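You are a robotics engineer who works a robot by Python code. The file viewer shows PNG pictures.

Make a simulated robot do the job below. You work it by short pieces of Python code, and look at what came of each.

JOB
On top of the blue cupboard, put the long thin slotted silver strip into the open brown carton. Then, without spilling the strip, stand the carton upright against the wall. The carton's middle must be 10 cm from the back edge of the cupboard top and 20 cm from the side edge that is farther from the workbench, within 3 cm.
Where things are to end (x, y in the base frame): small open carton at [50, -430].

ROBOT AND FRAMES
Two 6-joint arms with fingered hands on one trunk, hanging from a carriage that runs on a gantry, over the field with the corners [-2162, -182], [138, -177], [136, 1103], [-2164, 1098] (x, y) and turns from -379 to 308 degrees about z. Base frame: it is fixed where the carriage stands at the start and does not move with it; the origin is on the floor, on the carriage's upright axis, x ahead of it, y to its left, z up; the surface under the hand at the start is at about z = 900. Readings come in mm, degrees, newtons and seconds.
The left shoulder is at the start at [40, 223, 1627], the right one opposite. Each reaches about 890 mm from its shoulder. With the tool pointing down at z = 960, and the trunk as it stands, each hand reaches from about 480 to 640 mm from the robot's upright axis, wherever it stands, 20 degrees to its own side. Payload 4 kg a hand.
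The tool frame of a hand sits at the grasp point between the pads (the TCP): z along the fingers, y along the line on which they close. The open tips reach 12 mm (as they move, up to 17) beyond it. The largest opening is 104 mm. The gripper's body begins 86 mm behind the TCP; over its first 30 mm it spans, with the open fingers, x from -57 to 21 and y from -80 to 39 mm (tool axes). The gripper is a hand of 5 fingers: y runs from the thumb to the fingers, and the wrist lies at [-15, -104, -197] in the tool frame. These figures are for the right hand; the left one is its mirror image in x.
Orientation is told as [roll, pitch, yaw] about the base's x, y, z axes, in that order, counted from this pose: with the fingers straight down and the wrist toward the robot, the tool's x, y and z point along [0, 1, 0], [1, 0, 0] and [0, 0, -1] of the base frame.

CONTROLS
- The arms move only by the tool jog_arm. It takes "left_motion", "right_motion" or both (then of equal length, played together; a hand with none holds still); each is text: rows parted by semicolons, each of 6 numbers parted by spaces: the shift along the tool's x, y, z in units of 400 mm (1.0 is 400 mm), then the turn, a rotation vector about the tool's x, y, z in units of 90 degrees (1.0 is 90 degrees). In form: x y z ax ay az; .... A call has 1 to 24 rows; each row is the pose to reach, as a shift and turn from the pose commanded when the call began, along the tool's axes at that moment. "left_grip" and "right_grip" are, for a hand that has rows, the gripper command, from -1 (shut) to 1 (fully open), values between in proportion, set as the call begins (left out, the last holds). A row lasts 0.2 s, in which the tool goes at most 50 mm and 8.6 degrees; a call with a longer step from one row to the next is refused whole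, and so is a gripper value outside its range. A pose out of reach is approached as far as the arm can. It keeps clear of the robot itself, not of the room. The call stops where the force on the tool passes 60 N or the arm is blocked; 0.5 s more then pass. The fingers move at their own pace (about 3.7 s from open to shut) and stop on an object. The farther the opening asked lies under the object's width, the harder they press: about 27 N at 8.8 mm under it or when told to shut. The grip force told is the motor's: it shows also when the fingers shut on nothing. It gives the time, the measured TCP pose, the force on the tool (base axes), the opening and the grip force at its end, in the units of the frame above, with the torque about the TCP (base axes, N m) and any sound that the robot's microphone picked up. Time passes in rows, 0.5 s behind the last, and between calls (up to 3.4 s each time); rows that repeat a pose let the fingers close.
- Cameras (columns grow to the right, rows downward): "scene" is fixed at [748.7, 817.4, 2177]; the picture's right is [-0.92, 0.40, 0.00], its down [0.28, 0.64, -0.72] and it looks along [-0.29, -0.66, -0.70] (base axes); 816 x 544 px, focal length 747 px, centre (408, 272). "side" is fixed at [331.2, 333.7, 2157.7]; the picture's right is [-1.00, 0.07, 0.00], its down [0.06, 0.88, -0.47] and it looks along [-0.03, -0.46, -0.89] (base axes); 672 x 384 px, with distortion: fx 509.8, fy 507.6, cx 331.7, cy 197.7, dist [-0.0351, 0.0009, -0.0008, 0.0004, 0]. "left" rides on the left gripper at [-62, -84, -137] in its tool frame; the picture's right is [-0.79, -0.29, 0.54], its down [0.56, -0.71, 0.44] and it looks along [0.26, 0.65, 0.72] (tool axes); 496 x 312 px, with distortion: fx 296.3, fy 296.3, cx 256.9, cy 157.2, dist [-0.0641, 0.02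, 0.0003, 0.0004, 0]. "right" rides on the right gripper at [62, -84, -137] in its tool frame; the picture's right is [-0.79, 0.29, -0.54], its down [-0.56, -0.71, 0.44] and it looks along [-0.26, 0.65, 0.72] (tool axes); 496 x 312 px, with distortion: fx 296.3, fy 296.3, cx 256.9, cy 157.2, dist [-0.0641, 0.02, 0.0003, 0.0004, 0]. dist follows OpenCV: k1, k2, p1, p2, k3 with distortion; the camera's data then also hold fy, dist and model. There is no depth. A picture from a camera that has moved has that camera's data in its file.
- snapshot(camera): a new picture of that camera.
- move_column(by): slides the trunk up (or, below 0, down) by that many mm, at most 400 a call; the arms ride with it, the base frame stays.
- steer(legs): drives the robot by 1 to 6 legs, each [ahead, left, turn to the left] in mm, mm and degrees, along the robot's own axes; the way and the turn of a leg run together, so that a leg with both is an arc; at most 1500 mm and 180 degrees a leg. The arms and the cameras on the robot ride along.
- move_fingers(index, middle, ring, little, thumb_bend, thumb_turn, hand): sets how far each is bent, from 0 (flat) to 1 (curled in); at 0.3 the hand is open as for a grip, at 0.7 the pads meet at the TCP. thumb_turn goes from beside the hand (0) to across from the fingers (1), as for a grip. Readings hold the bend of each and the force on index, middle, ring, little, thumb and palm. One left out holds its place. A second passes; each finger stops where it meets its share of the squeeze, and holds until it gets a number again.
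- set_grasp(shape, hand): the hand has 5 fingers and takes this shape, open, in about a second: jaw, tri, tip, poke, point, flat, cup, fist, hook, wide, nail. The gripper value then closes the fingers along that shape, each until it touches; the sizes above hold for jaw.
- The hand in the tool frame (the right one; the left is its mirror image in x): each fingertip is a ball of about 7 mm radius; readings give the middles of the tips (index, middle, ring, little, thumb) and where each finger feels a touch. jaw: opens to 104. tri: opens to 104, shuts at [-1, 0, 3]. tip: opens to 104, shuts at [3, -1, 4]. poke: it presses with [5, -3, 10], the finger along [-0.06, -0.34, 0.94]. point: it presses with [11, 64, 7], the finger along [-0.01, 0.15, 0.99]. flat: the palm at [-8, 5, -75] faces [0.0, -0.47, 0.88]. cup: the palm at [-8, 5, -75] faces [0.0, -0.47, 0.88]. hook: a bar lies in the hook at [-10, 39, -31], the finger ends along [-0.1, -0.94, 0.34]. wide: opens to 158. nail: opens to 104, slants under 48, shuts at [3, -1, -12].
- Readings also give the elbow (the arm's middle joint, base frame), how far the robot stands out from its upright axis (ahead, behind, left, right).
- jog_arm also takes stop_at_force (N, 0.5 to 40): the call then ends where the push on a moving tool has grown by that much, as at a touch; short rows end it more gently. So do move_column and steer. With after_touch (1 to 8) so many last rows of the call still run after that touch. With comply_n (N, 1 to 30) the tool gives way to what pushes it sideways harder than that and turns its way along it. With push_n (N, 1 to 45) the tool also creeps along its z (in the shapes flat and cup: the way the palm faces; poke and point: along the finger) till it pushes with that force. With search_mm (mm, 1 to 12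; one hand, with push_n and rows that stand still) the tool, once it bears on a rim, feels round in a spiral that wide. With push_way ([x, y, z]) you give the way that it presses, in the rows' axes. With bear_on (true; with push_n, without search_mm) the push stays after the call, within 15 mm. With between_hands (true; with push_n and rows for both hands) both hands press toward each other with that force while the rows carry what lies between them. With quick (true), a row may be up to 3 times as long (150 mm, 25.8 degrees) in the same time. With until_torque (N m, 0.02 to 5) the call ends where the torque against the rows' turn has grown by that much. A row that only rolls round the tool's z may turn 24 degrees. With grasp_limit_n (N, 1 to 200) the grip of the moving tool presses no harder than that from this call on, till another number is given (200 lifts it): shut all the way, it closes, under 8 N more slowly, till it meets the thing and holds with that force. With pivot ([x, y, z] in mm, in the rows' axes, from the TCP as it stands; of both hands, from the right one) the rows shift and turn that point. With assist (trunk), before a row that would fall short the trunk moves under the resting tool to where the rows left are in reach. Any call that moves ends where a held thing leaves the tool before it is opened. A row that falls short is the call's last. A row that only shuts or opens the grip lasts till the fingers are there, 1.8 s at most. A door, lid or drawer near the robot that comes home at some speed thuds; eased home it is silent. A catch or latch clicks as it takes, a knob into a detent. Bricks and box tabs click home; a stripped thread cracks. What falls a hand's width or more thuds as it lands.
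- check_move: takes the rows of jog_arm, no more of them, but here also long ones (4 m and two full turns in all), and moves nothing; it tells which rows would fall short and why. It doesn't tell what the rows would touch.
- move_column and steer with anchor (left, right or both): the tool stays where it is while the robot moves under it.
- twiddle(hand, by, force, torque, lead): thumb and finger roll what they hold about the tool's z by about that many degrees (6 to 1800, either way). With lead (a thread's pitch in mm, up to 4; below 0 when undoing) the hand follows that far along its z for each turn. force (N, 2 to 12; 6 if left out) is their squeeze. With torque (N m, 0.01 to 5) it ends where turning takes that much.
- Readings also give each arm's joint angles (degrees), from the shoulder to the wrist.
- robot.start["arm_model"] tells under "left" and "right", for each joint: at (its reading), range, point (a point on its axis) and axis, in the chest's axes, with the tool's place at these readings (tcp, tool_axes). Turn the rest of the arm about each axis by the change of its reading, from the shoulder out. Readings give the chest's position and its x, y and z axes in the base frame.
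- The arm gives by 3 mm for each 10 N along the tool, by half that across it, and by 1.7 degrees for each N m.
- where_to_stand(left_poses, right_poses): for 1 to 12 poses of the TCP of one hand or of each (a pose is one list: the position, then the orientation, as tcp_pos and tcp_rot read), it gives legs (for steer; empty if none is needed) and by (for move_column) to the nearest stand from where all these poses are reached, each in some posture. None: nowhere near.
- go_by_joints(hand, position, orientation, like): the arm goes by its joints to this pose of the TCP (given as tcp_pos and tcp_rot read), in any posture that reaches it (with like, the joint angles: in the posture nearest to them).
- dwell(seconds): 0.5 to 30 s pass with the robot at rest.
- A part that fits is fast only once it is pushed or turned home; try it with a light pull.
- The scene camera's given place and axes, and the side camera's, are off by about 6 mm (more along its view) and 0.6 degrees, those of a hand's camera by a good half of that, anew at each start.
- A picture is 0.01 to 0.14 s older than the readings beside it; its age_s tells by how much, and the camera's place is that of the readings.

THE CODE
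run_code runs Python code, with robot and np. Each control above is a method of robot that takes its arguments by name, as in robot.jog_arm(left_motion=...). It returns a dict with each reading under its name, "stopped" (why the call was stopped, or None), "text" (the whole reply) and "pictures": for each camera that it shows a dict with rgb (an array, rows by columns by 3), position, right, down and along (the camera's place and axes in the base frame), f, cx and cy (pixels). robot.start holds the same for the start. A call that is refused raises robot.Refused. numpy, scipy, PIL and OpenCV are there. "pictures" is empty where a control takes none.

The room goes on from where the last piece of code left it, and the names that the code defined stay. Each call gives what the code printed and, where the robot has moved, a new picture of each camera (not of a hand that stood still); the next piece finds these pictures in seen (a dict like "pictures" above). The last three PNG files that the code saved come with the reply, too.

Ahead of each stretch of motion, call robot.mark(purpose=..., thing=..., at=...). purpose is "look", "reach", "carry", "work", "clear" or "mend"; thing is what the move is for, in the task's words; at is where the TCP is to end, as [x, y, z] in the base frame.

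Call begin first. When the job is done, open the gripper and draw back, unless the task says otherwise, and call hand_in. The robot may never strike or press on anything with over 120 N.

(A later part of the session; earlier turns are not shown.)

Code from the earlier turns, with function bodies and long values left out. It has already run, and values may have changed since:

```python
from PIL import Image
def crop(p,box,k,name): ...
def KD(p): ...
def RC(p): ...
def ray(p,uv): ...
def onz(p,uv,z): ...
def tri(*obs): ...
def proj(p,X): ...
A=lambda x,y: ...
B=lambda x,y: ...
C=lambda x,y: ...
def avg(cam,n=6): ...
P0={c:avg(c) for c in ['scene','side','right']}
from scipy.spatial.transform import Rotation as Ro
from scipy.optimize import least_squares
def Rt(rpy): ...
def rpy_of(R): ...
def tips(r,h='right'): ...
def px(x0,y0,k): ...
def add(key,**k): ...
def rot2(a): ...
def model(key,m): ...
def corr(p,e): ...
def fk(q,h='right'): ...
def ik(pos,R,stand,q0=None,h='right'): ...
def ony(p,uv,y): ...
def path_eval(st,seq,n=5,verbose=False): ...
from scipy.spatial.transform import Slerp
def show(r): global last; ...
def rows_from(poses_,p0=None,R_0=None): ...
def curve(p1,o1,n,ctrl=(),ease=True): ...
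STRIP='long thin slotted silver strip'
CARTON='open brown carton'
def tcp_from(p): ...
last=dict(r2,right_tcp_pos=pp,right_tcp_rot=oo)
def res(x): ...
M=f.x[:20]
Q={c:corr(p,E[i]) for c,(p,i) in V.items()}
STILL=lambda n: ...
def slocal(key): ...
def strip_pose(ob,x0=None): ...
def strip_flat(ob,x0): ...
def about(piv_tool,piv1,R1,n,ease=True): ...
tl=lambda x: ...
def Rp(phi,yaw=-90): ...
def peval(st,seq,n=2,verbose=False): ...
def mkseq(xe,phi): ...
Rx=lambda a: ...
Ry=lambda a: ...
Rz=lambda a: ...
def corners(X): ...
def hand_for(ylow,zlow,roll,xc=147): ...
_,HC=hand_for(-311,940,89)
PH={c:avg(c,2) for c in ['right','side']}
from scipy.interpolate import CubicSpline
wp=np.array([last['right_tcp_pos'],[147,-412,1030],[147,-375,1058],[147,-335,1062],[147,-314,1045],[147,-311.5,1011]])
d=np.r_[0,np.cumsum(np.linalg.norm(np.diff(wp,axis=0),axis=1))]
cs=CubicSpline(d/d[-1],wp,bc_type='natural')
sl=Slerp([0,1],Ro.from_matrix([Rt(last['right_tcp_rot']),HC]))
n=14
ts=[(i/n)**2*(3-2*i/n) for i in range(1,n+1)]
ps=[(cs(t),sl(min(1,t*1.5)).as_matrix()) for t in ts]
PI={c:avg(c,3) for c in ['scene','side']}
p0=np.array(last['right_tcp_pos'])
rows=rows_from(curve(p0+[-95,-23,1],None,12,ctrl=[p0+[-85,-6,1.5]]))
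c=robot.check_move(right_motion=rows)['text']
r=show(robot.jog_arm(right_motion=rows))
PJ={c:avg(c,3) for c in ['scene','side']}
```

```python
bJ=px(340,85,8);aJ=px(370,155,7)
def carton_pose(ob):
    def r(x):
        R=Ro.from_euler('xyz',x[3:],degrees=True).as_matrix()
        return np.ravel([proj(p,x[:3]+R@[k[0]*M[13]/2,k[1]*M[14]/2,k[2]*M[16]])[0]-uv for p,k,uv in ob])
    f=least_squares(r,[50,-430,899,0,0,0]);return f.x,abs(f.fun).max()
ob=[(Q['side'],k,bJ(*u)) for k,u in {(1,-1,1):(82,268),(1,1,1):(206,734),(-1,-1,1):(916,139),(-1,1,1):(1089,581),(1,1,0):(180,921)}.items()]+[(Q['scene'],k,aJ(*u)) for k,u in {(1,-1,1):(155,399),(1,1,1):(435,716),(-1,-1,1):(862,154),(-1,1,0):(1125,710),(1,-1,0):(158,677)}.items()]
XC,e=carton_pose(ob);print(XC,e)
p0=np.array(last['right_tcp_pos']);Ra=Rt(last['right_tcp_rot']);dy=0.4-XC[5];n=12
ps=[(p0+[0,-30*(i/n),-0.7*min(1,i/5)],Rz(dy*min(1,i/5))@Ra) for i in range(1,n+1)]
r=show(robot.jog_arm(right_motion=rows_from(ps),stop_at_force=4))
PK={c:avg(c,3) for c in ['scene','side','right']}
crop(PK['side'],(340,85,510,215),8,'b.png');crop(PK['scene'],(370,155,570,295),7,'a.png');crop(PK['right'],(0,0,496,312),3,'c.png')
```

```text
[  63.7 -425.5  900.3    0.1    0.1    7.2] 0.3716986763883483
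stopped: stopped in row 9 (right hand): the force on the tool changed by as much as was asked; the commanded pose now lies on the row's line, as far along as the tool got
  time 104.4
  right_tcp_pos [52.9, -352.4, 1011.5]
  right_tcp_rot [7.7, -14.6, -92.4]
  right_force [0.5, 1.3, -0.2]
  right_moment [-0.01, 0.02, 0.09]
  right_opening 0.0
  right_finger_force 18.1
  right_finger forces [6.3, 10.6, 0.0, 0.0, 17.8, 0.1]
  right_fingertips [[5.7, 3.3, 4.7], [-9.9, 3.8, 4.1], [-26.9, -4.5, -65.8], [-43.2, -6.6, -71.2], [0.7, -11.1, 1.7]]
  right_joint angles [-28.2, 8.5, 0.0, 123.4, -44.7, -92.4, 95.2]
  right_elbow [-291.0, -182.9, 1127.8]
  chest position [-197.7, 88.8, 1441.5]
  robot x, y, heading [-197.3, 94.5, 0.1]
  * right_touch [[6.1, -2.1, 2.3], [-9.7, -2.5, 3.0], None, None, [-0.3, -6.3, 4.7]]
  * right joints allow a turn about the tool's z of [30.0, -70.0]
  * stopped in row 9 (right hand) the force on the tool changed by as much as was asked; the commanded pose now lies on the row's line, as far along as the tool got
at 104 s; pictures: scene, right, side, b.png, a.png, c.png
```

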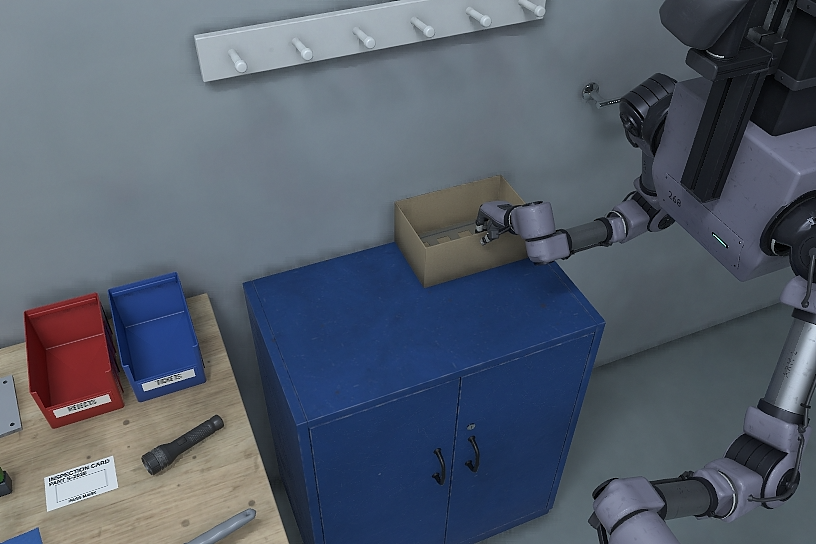

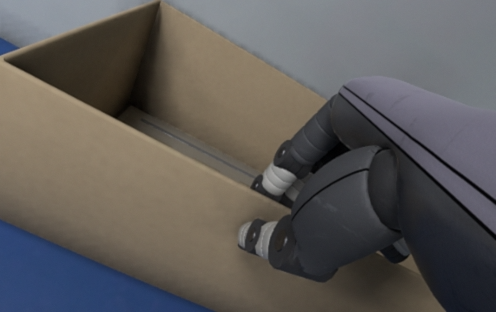

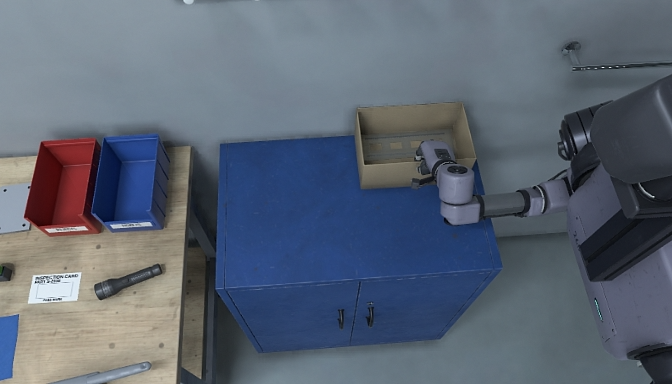

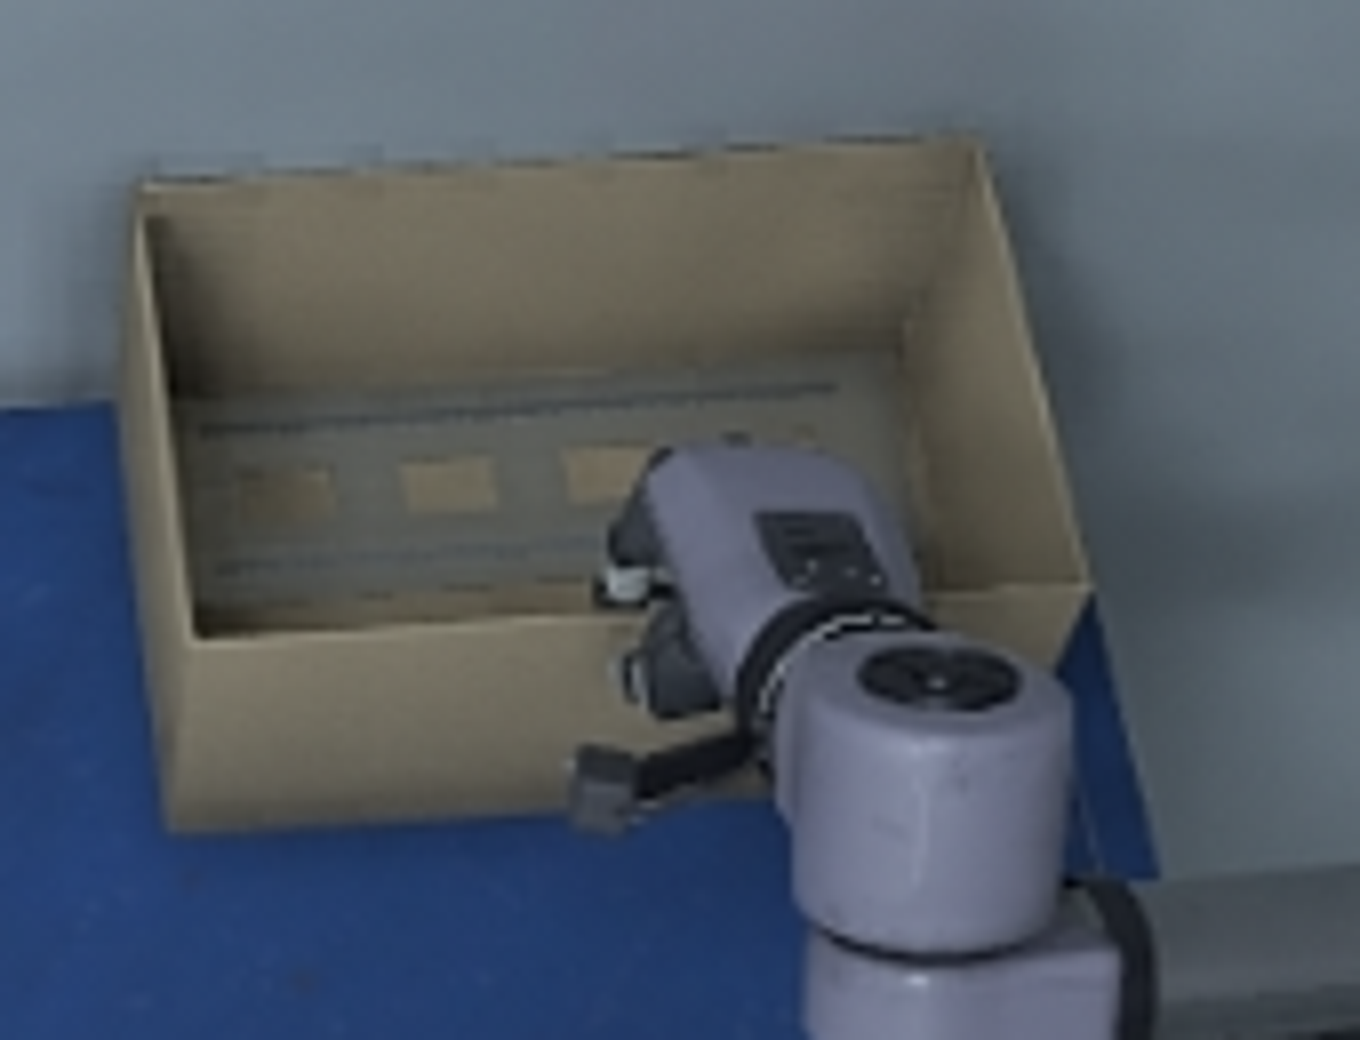

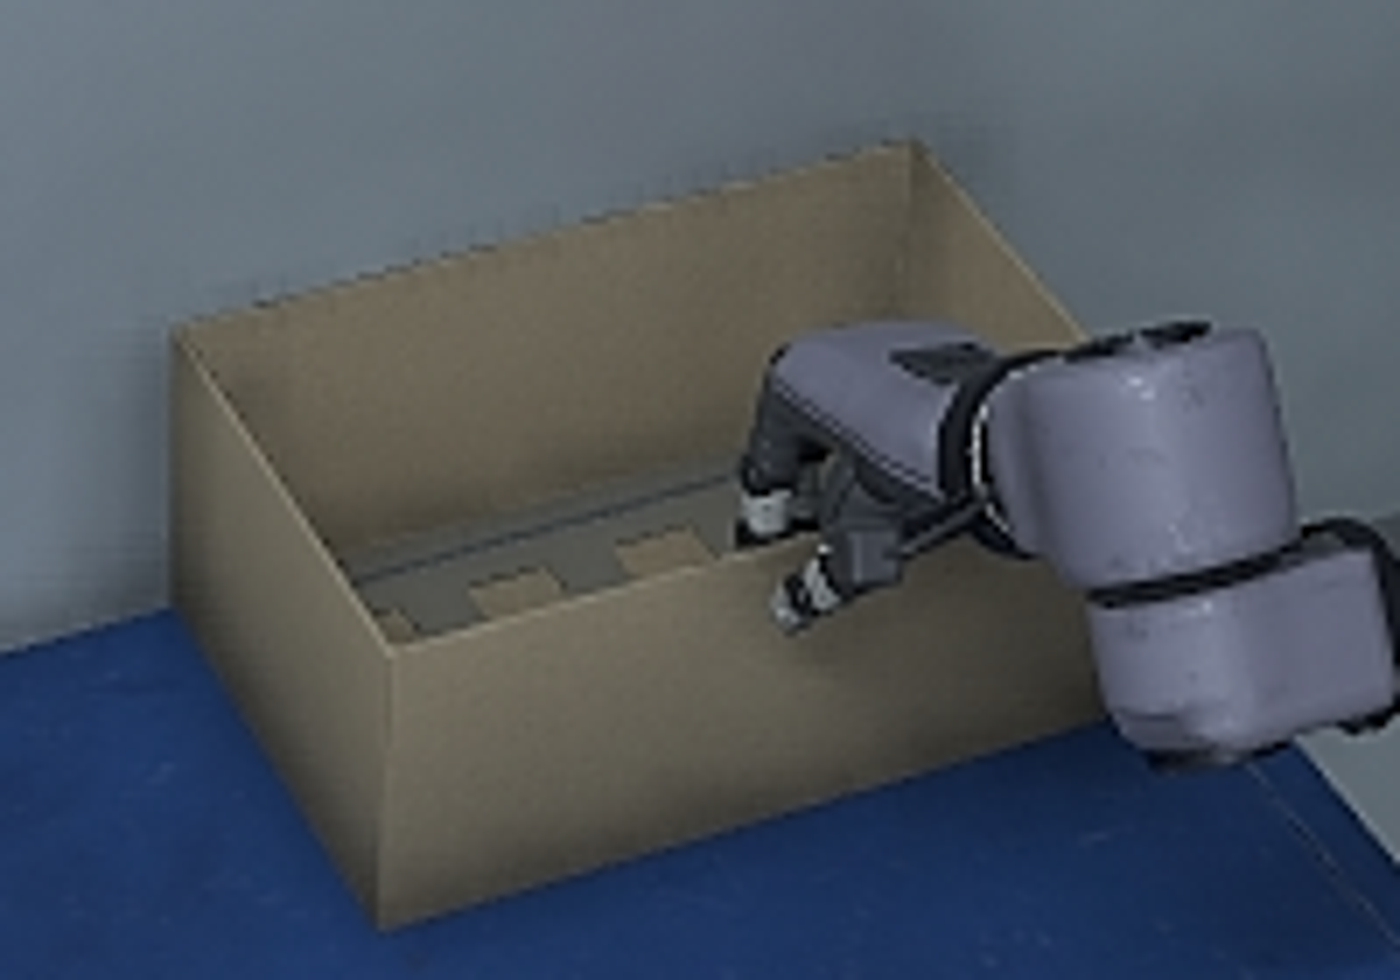

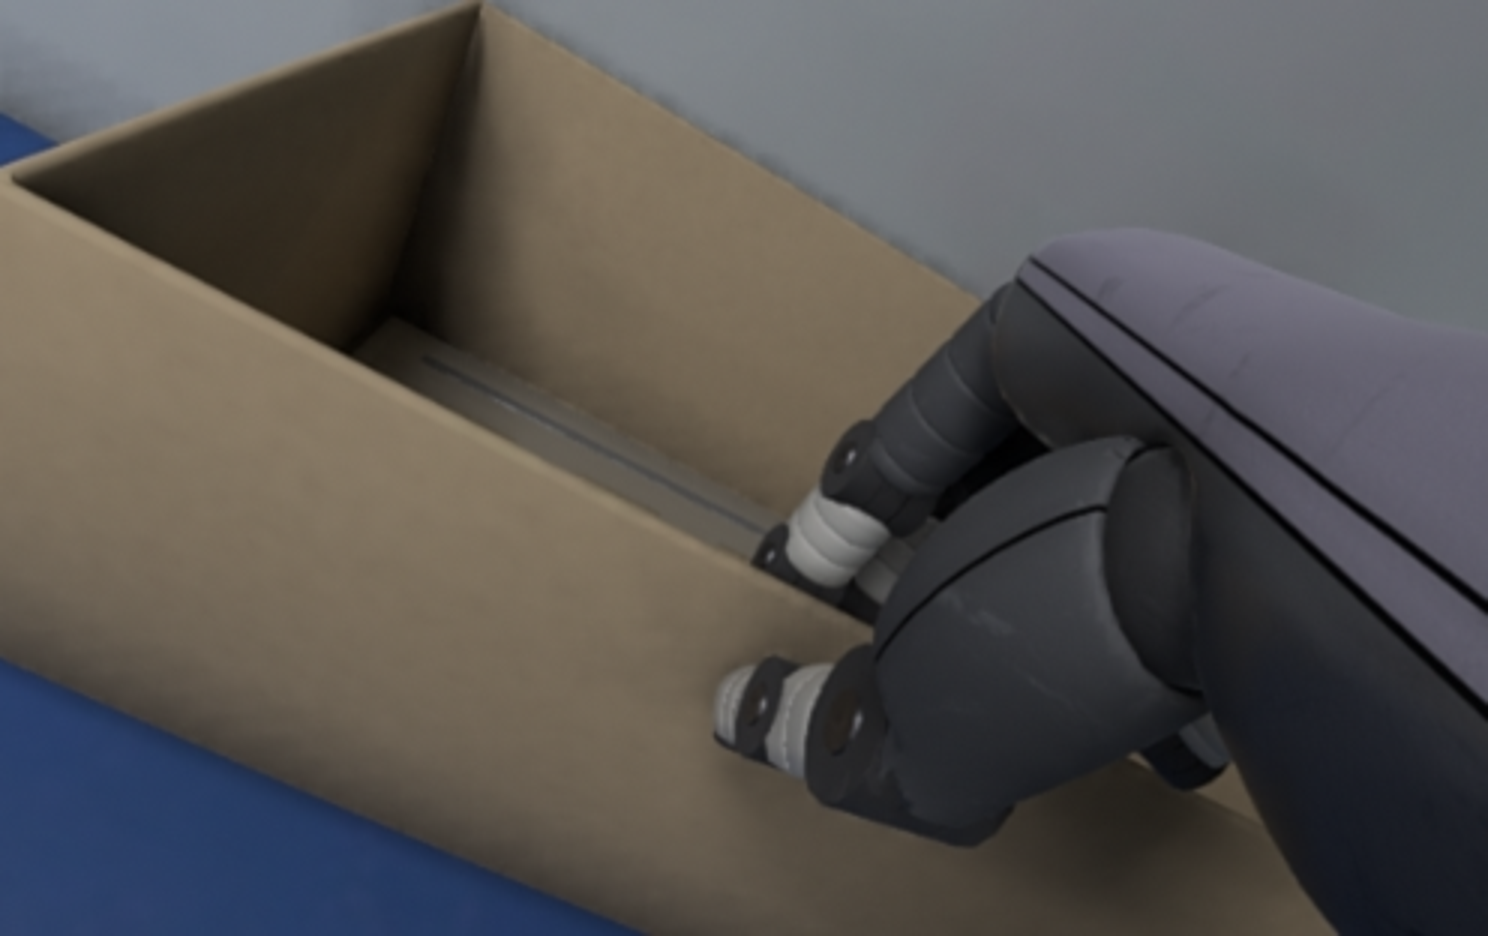

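```python
ob=[(Q['side'],k,bJ(*u)) for k,u in {(1,-1,1):(135,184),(1,1,1):(189,647),(-1,-1,1):(981,134),(-1,1,1):(1095,586),(1,1,0):(167,837)}.items()]+[(Q['scene'],k,aJ(*u)) for k,u in {(1,-1,1):(172,327),(1,1,1):(391,655),(-1,-1,1):(917,138),(1,1,0):(381,934),(1,-1,0):(172,603)}.items()]
XC,e=carton_pose(ob);print(XC,e,'from far/back corner',rot2(-M[5])@(XC[:2]-model(('cup',-1,-1),M)[:2]))
assert np.linalg.norm(XC[:2]-[50,-430])<18
robot.mark(purpose='clear',thing=CARTON,at=[110,-230,1130])
r=show(robot.jog_arm(right_motion=STILL(1),right_grip=-0.35))
p0=np.array(last['right_tcp_pos'])
rows=rows_from(curve([110,-230,1130],[7,-20,-75],12,ctrl=[p0+[0,0,100]]));c=robot.check_move(right_motion=rows)['text'];assert c.startswith('every row'),c
r=show(robot.jog_arm(right_motion=rows,right_grip=1))
PL={c:avg(c,4) for c in ['scene','side']}
crop(PL['side'],(340,85,510,215),8,'b.png');crop(PL['scene'],(370,155,570,295),7,'a.png')
d=np.abs(PL['scene']['rgb'].astype(float)-P0['scene']['rgb']).mean(2);Image.fromarray(np.clip(d*5,0,255).astype(np.uint8)).save('c.png')
```

```text
[  53.1 -443.   900.3   -0.3    0.1    0.6] 0.494035832561849 from far/back corner [197.5  91.8]
stopped: None
  time 106.6
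  right_tcp_pos [52.8, -350.6, 1012.8]
  right_tcp_rot [7.7, -14.7, -92.5]
  right_force [0.9, 0.3, -0.3]
  right_moment [-0.03, -0.02, 0.02]
  right_opening 35.1
  right_finger_force 0.1
  right_finger forces [0.1, 0.1, 0.1, 0.0, 0.1, 0.0]
  right_fingertips [[8.2, 24.8, 4.1], [-10.3, 23.0, 4.0], [-26.0, -7.9, -55.8], [-41.4, -9.5, -62.5], [-0.6, -24.9, 3.2]]
  right_joint angles [-28.3, 8.3, 0.0, 123.6, -44.9, -92.5, 95.2]
  right_elbow [-291.2, -182.8, 1127.6]
  chest position [-197.6, 88.7, 1441.6]
  robot x, y, heading [-197.3, 94.5, 0.1]
  * left_mean force [-0.1, -0.04, 0.11]
  * right_mean force [-0.03, 0.34, -0.42]
  * right joints allow a turn about the tool's z of [30.0, -70.0]
Traceback (most recent call last):
  File "code51", line 7, in <module>
    rows=rows_from(curve([110,-230,1130],[7,-20,-75],12,ctrl=[p0+[0,0,100]]));c=robot.check_move(right_motion=rows)['text'];assert c.startswith('every row'),c
                                                                                                                                   ~~~~~~~~~~~~^^^^^^^^^^^^^
AssertionError: right hand would fall short: row 8, 9, 10, 11, 12 (row 8: the arm would meet the robot's body; short by 13.0 mm and 1.0 degrees; the last pose is in reach with the trunk moved by 100.0 mm; with assist the robot looks for a place from which the rows are in reach)
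right fingertips at the last pose, as now bent (base frame): [[123.0, -251.0, 1134.0], [106.0, -256.0, 1132.0], [70.0, -215.0, 1175.0], [54.0, -216.0, 1178.0], [103.0, -209.0, 1117.0]]
at 107 s; pictures: scene, right, side
```

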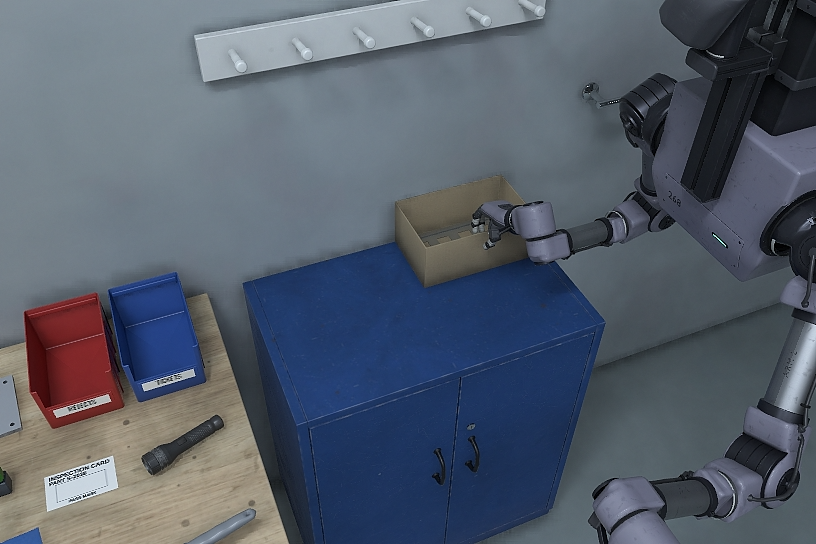

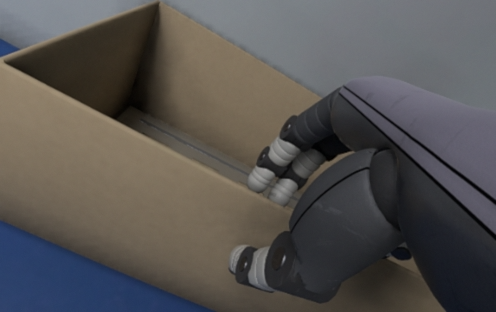

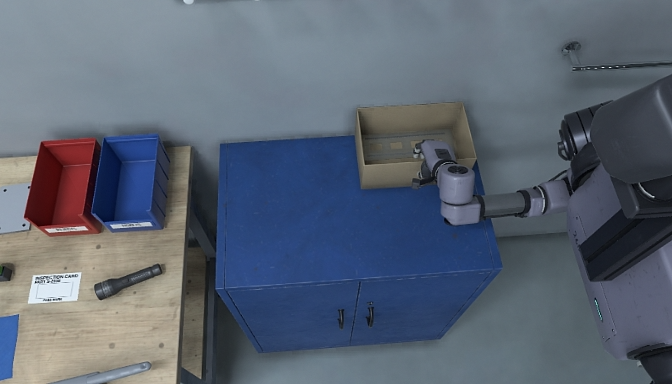

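```python
p0=np.array(last['right_tcp_pos'])
for tg,o in [([230,-225,1120],[7,-20,-65]),([270,-230,1110],[7,-20,-55]),([290,-250,1100],[7,-20,-50])]:
    rows=rows_from(curve(tg,o,12,ctrl=[p0+[10,0,95]]));c=robot.check_move(right_motion=rows)['text'];print(c[:150])
    if c.startswith('every row'): break
else: raise SystemExit
robot.mark(purpose='clear',thing=CARTON,at=tg)
r=show(robot.jog_arm(right_motion=rows,right_grip=1))
PL={c:avg(c,4) for c in ['scene','side']}
crop(PL['side'],(340,85,510,215),8,'b.png');crop(PL['scene'],(370,155,570,295),7,'a.png')
d=np.abs(PL['scene']['rgb'].astype(float)-P0['scene']['rgb']).mean(2);Image.fromarray(np.clip(d*5,0,255).astype(np.uint8)).save('c.png')
```

```text
right hand would fall short: row 9, 10, 11, 12 (row 9: the arm would meet the robot's body; short by 32.0 mm and 3.0 degrees; another posture of the a
right hand would fall short: row 10, 11, 12 (row 10: the arm would meet the robot's body; short by 25.0 mm and 2.0 degrees; another posture of the arm
every row is in reach
right fingertips at the last pose, as now bent (base frame): [[311.0, -263.0, 1105.0], [297.0, -274.0, 1102.0], [247.0, -252.0, 
stopped: None
  time 109.5
  right_tcp_pos [287.7, -250.9, 1100.1]
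  right_tcp_rot [6.9, -20.3, -49.8]
  right_force [-0.3, 0.1, 0.5]
  right_moment [-0.01, 0.01, -0.01]
  right_opening 97.4
  right_finger_force 0.1
  right_finger forces [0.1, 0.0, 0.1, 0.1, 0.1, 0.1]
  right_fingertips [[10.5, 57.6, 3.2], [-10.1, 58.3, 3.9], [-26.0, -7.9, -55.8], [-41.4, -9.5, -62.5], [0.0, -58.7, 2.5]]
  right_joint angles [1.8, -8.0, 0.0, 115.4, -43.7, -70.1, 44.8]
  right_elbow [-116.4, -87.8, 1100.9]
  chest position [-197.6, 88.6, 1441.6]
  robot x, y, heading [-197.3, 94.5, 0.1]
  * right joints allow a turn about the tool's z of [20.0, -150.0]
at 113 s; pictures: scene, right, side, b.png, a.png, c.png
```

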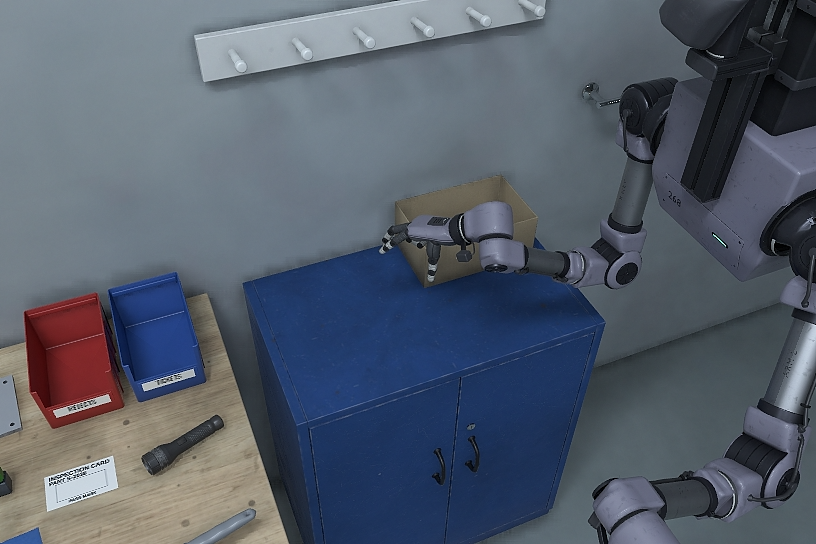

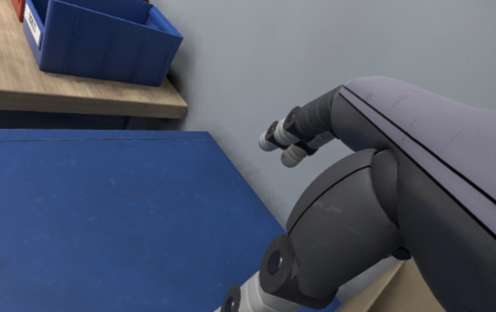

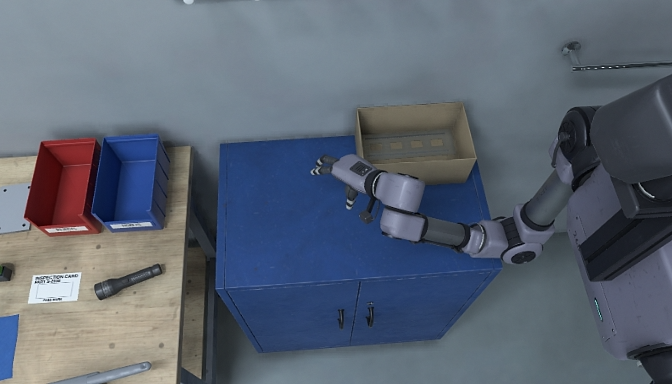

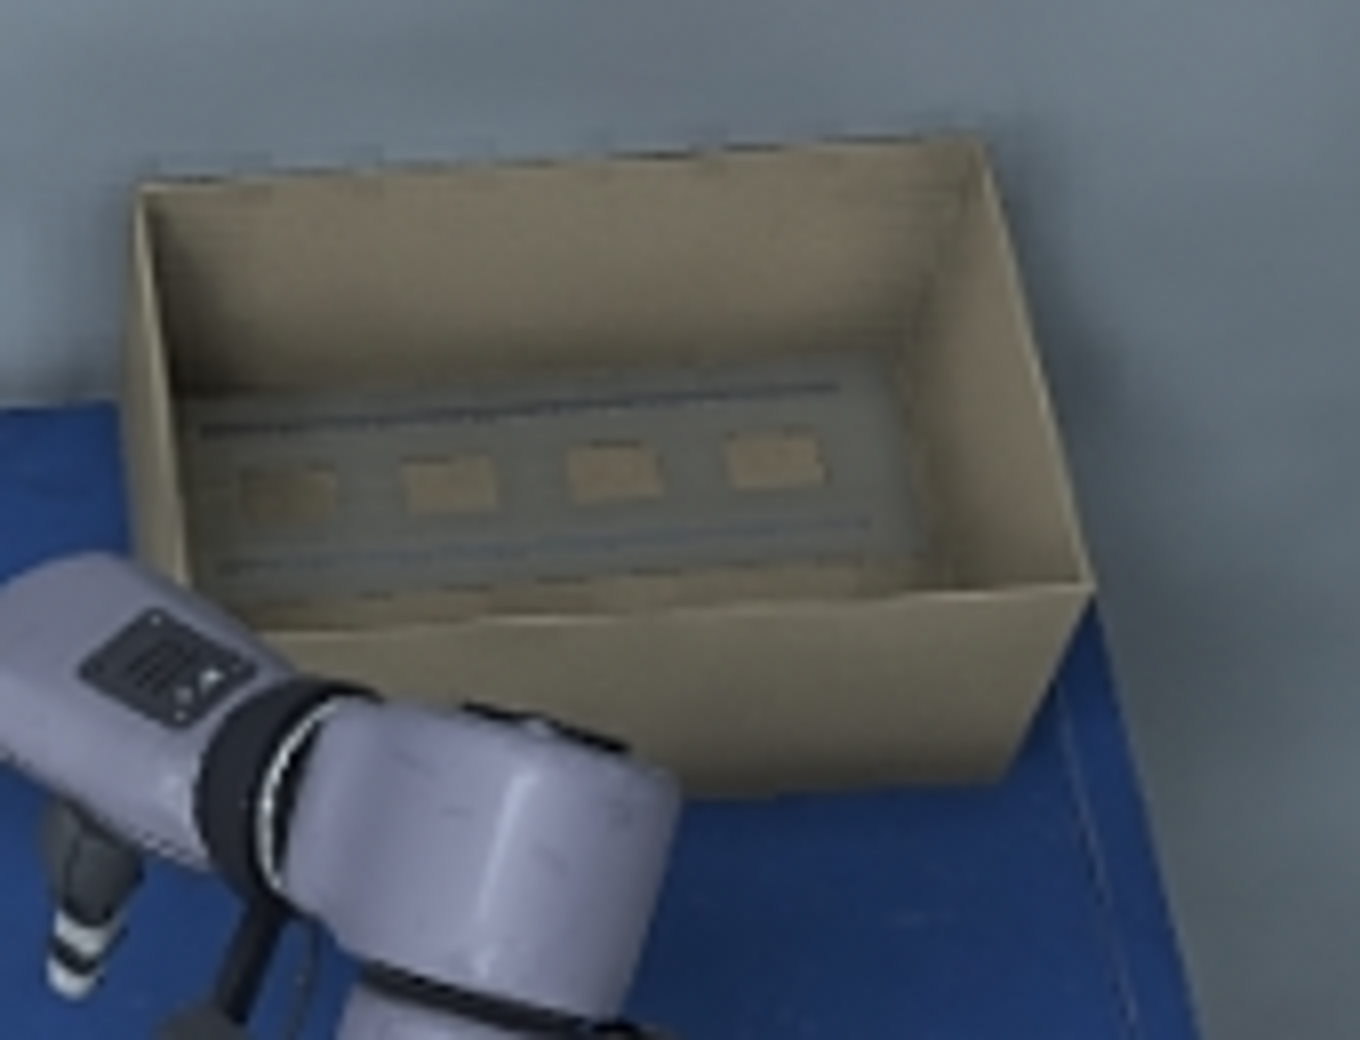

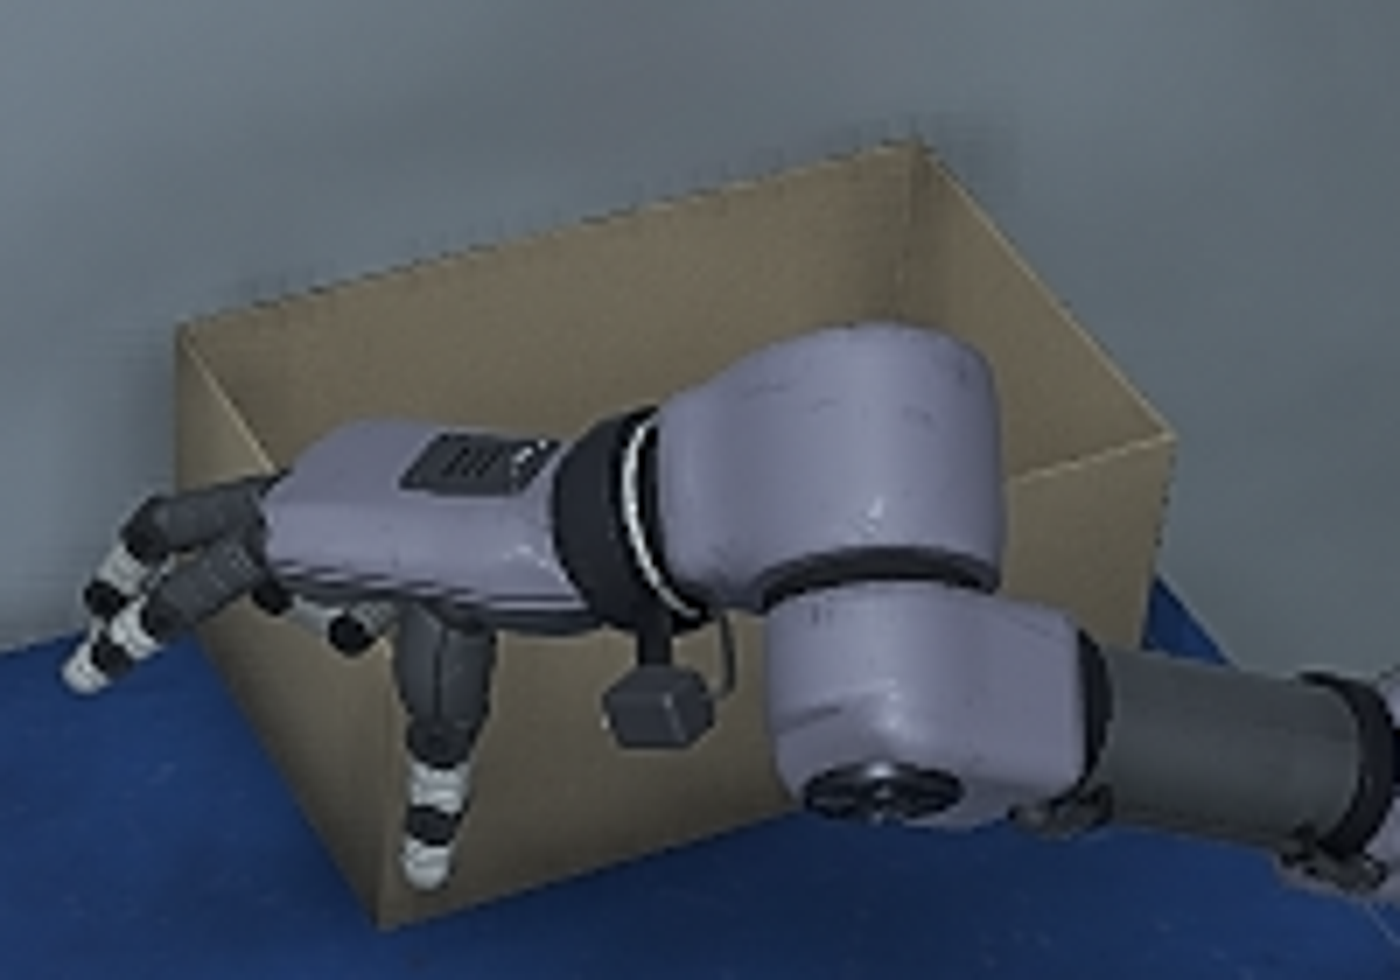

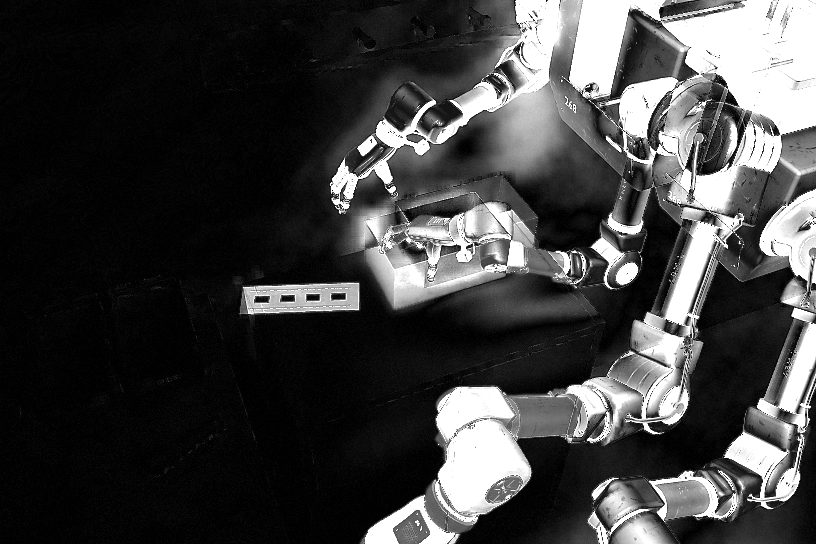

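Request:
hand_in()

```text
Handed in.
```

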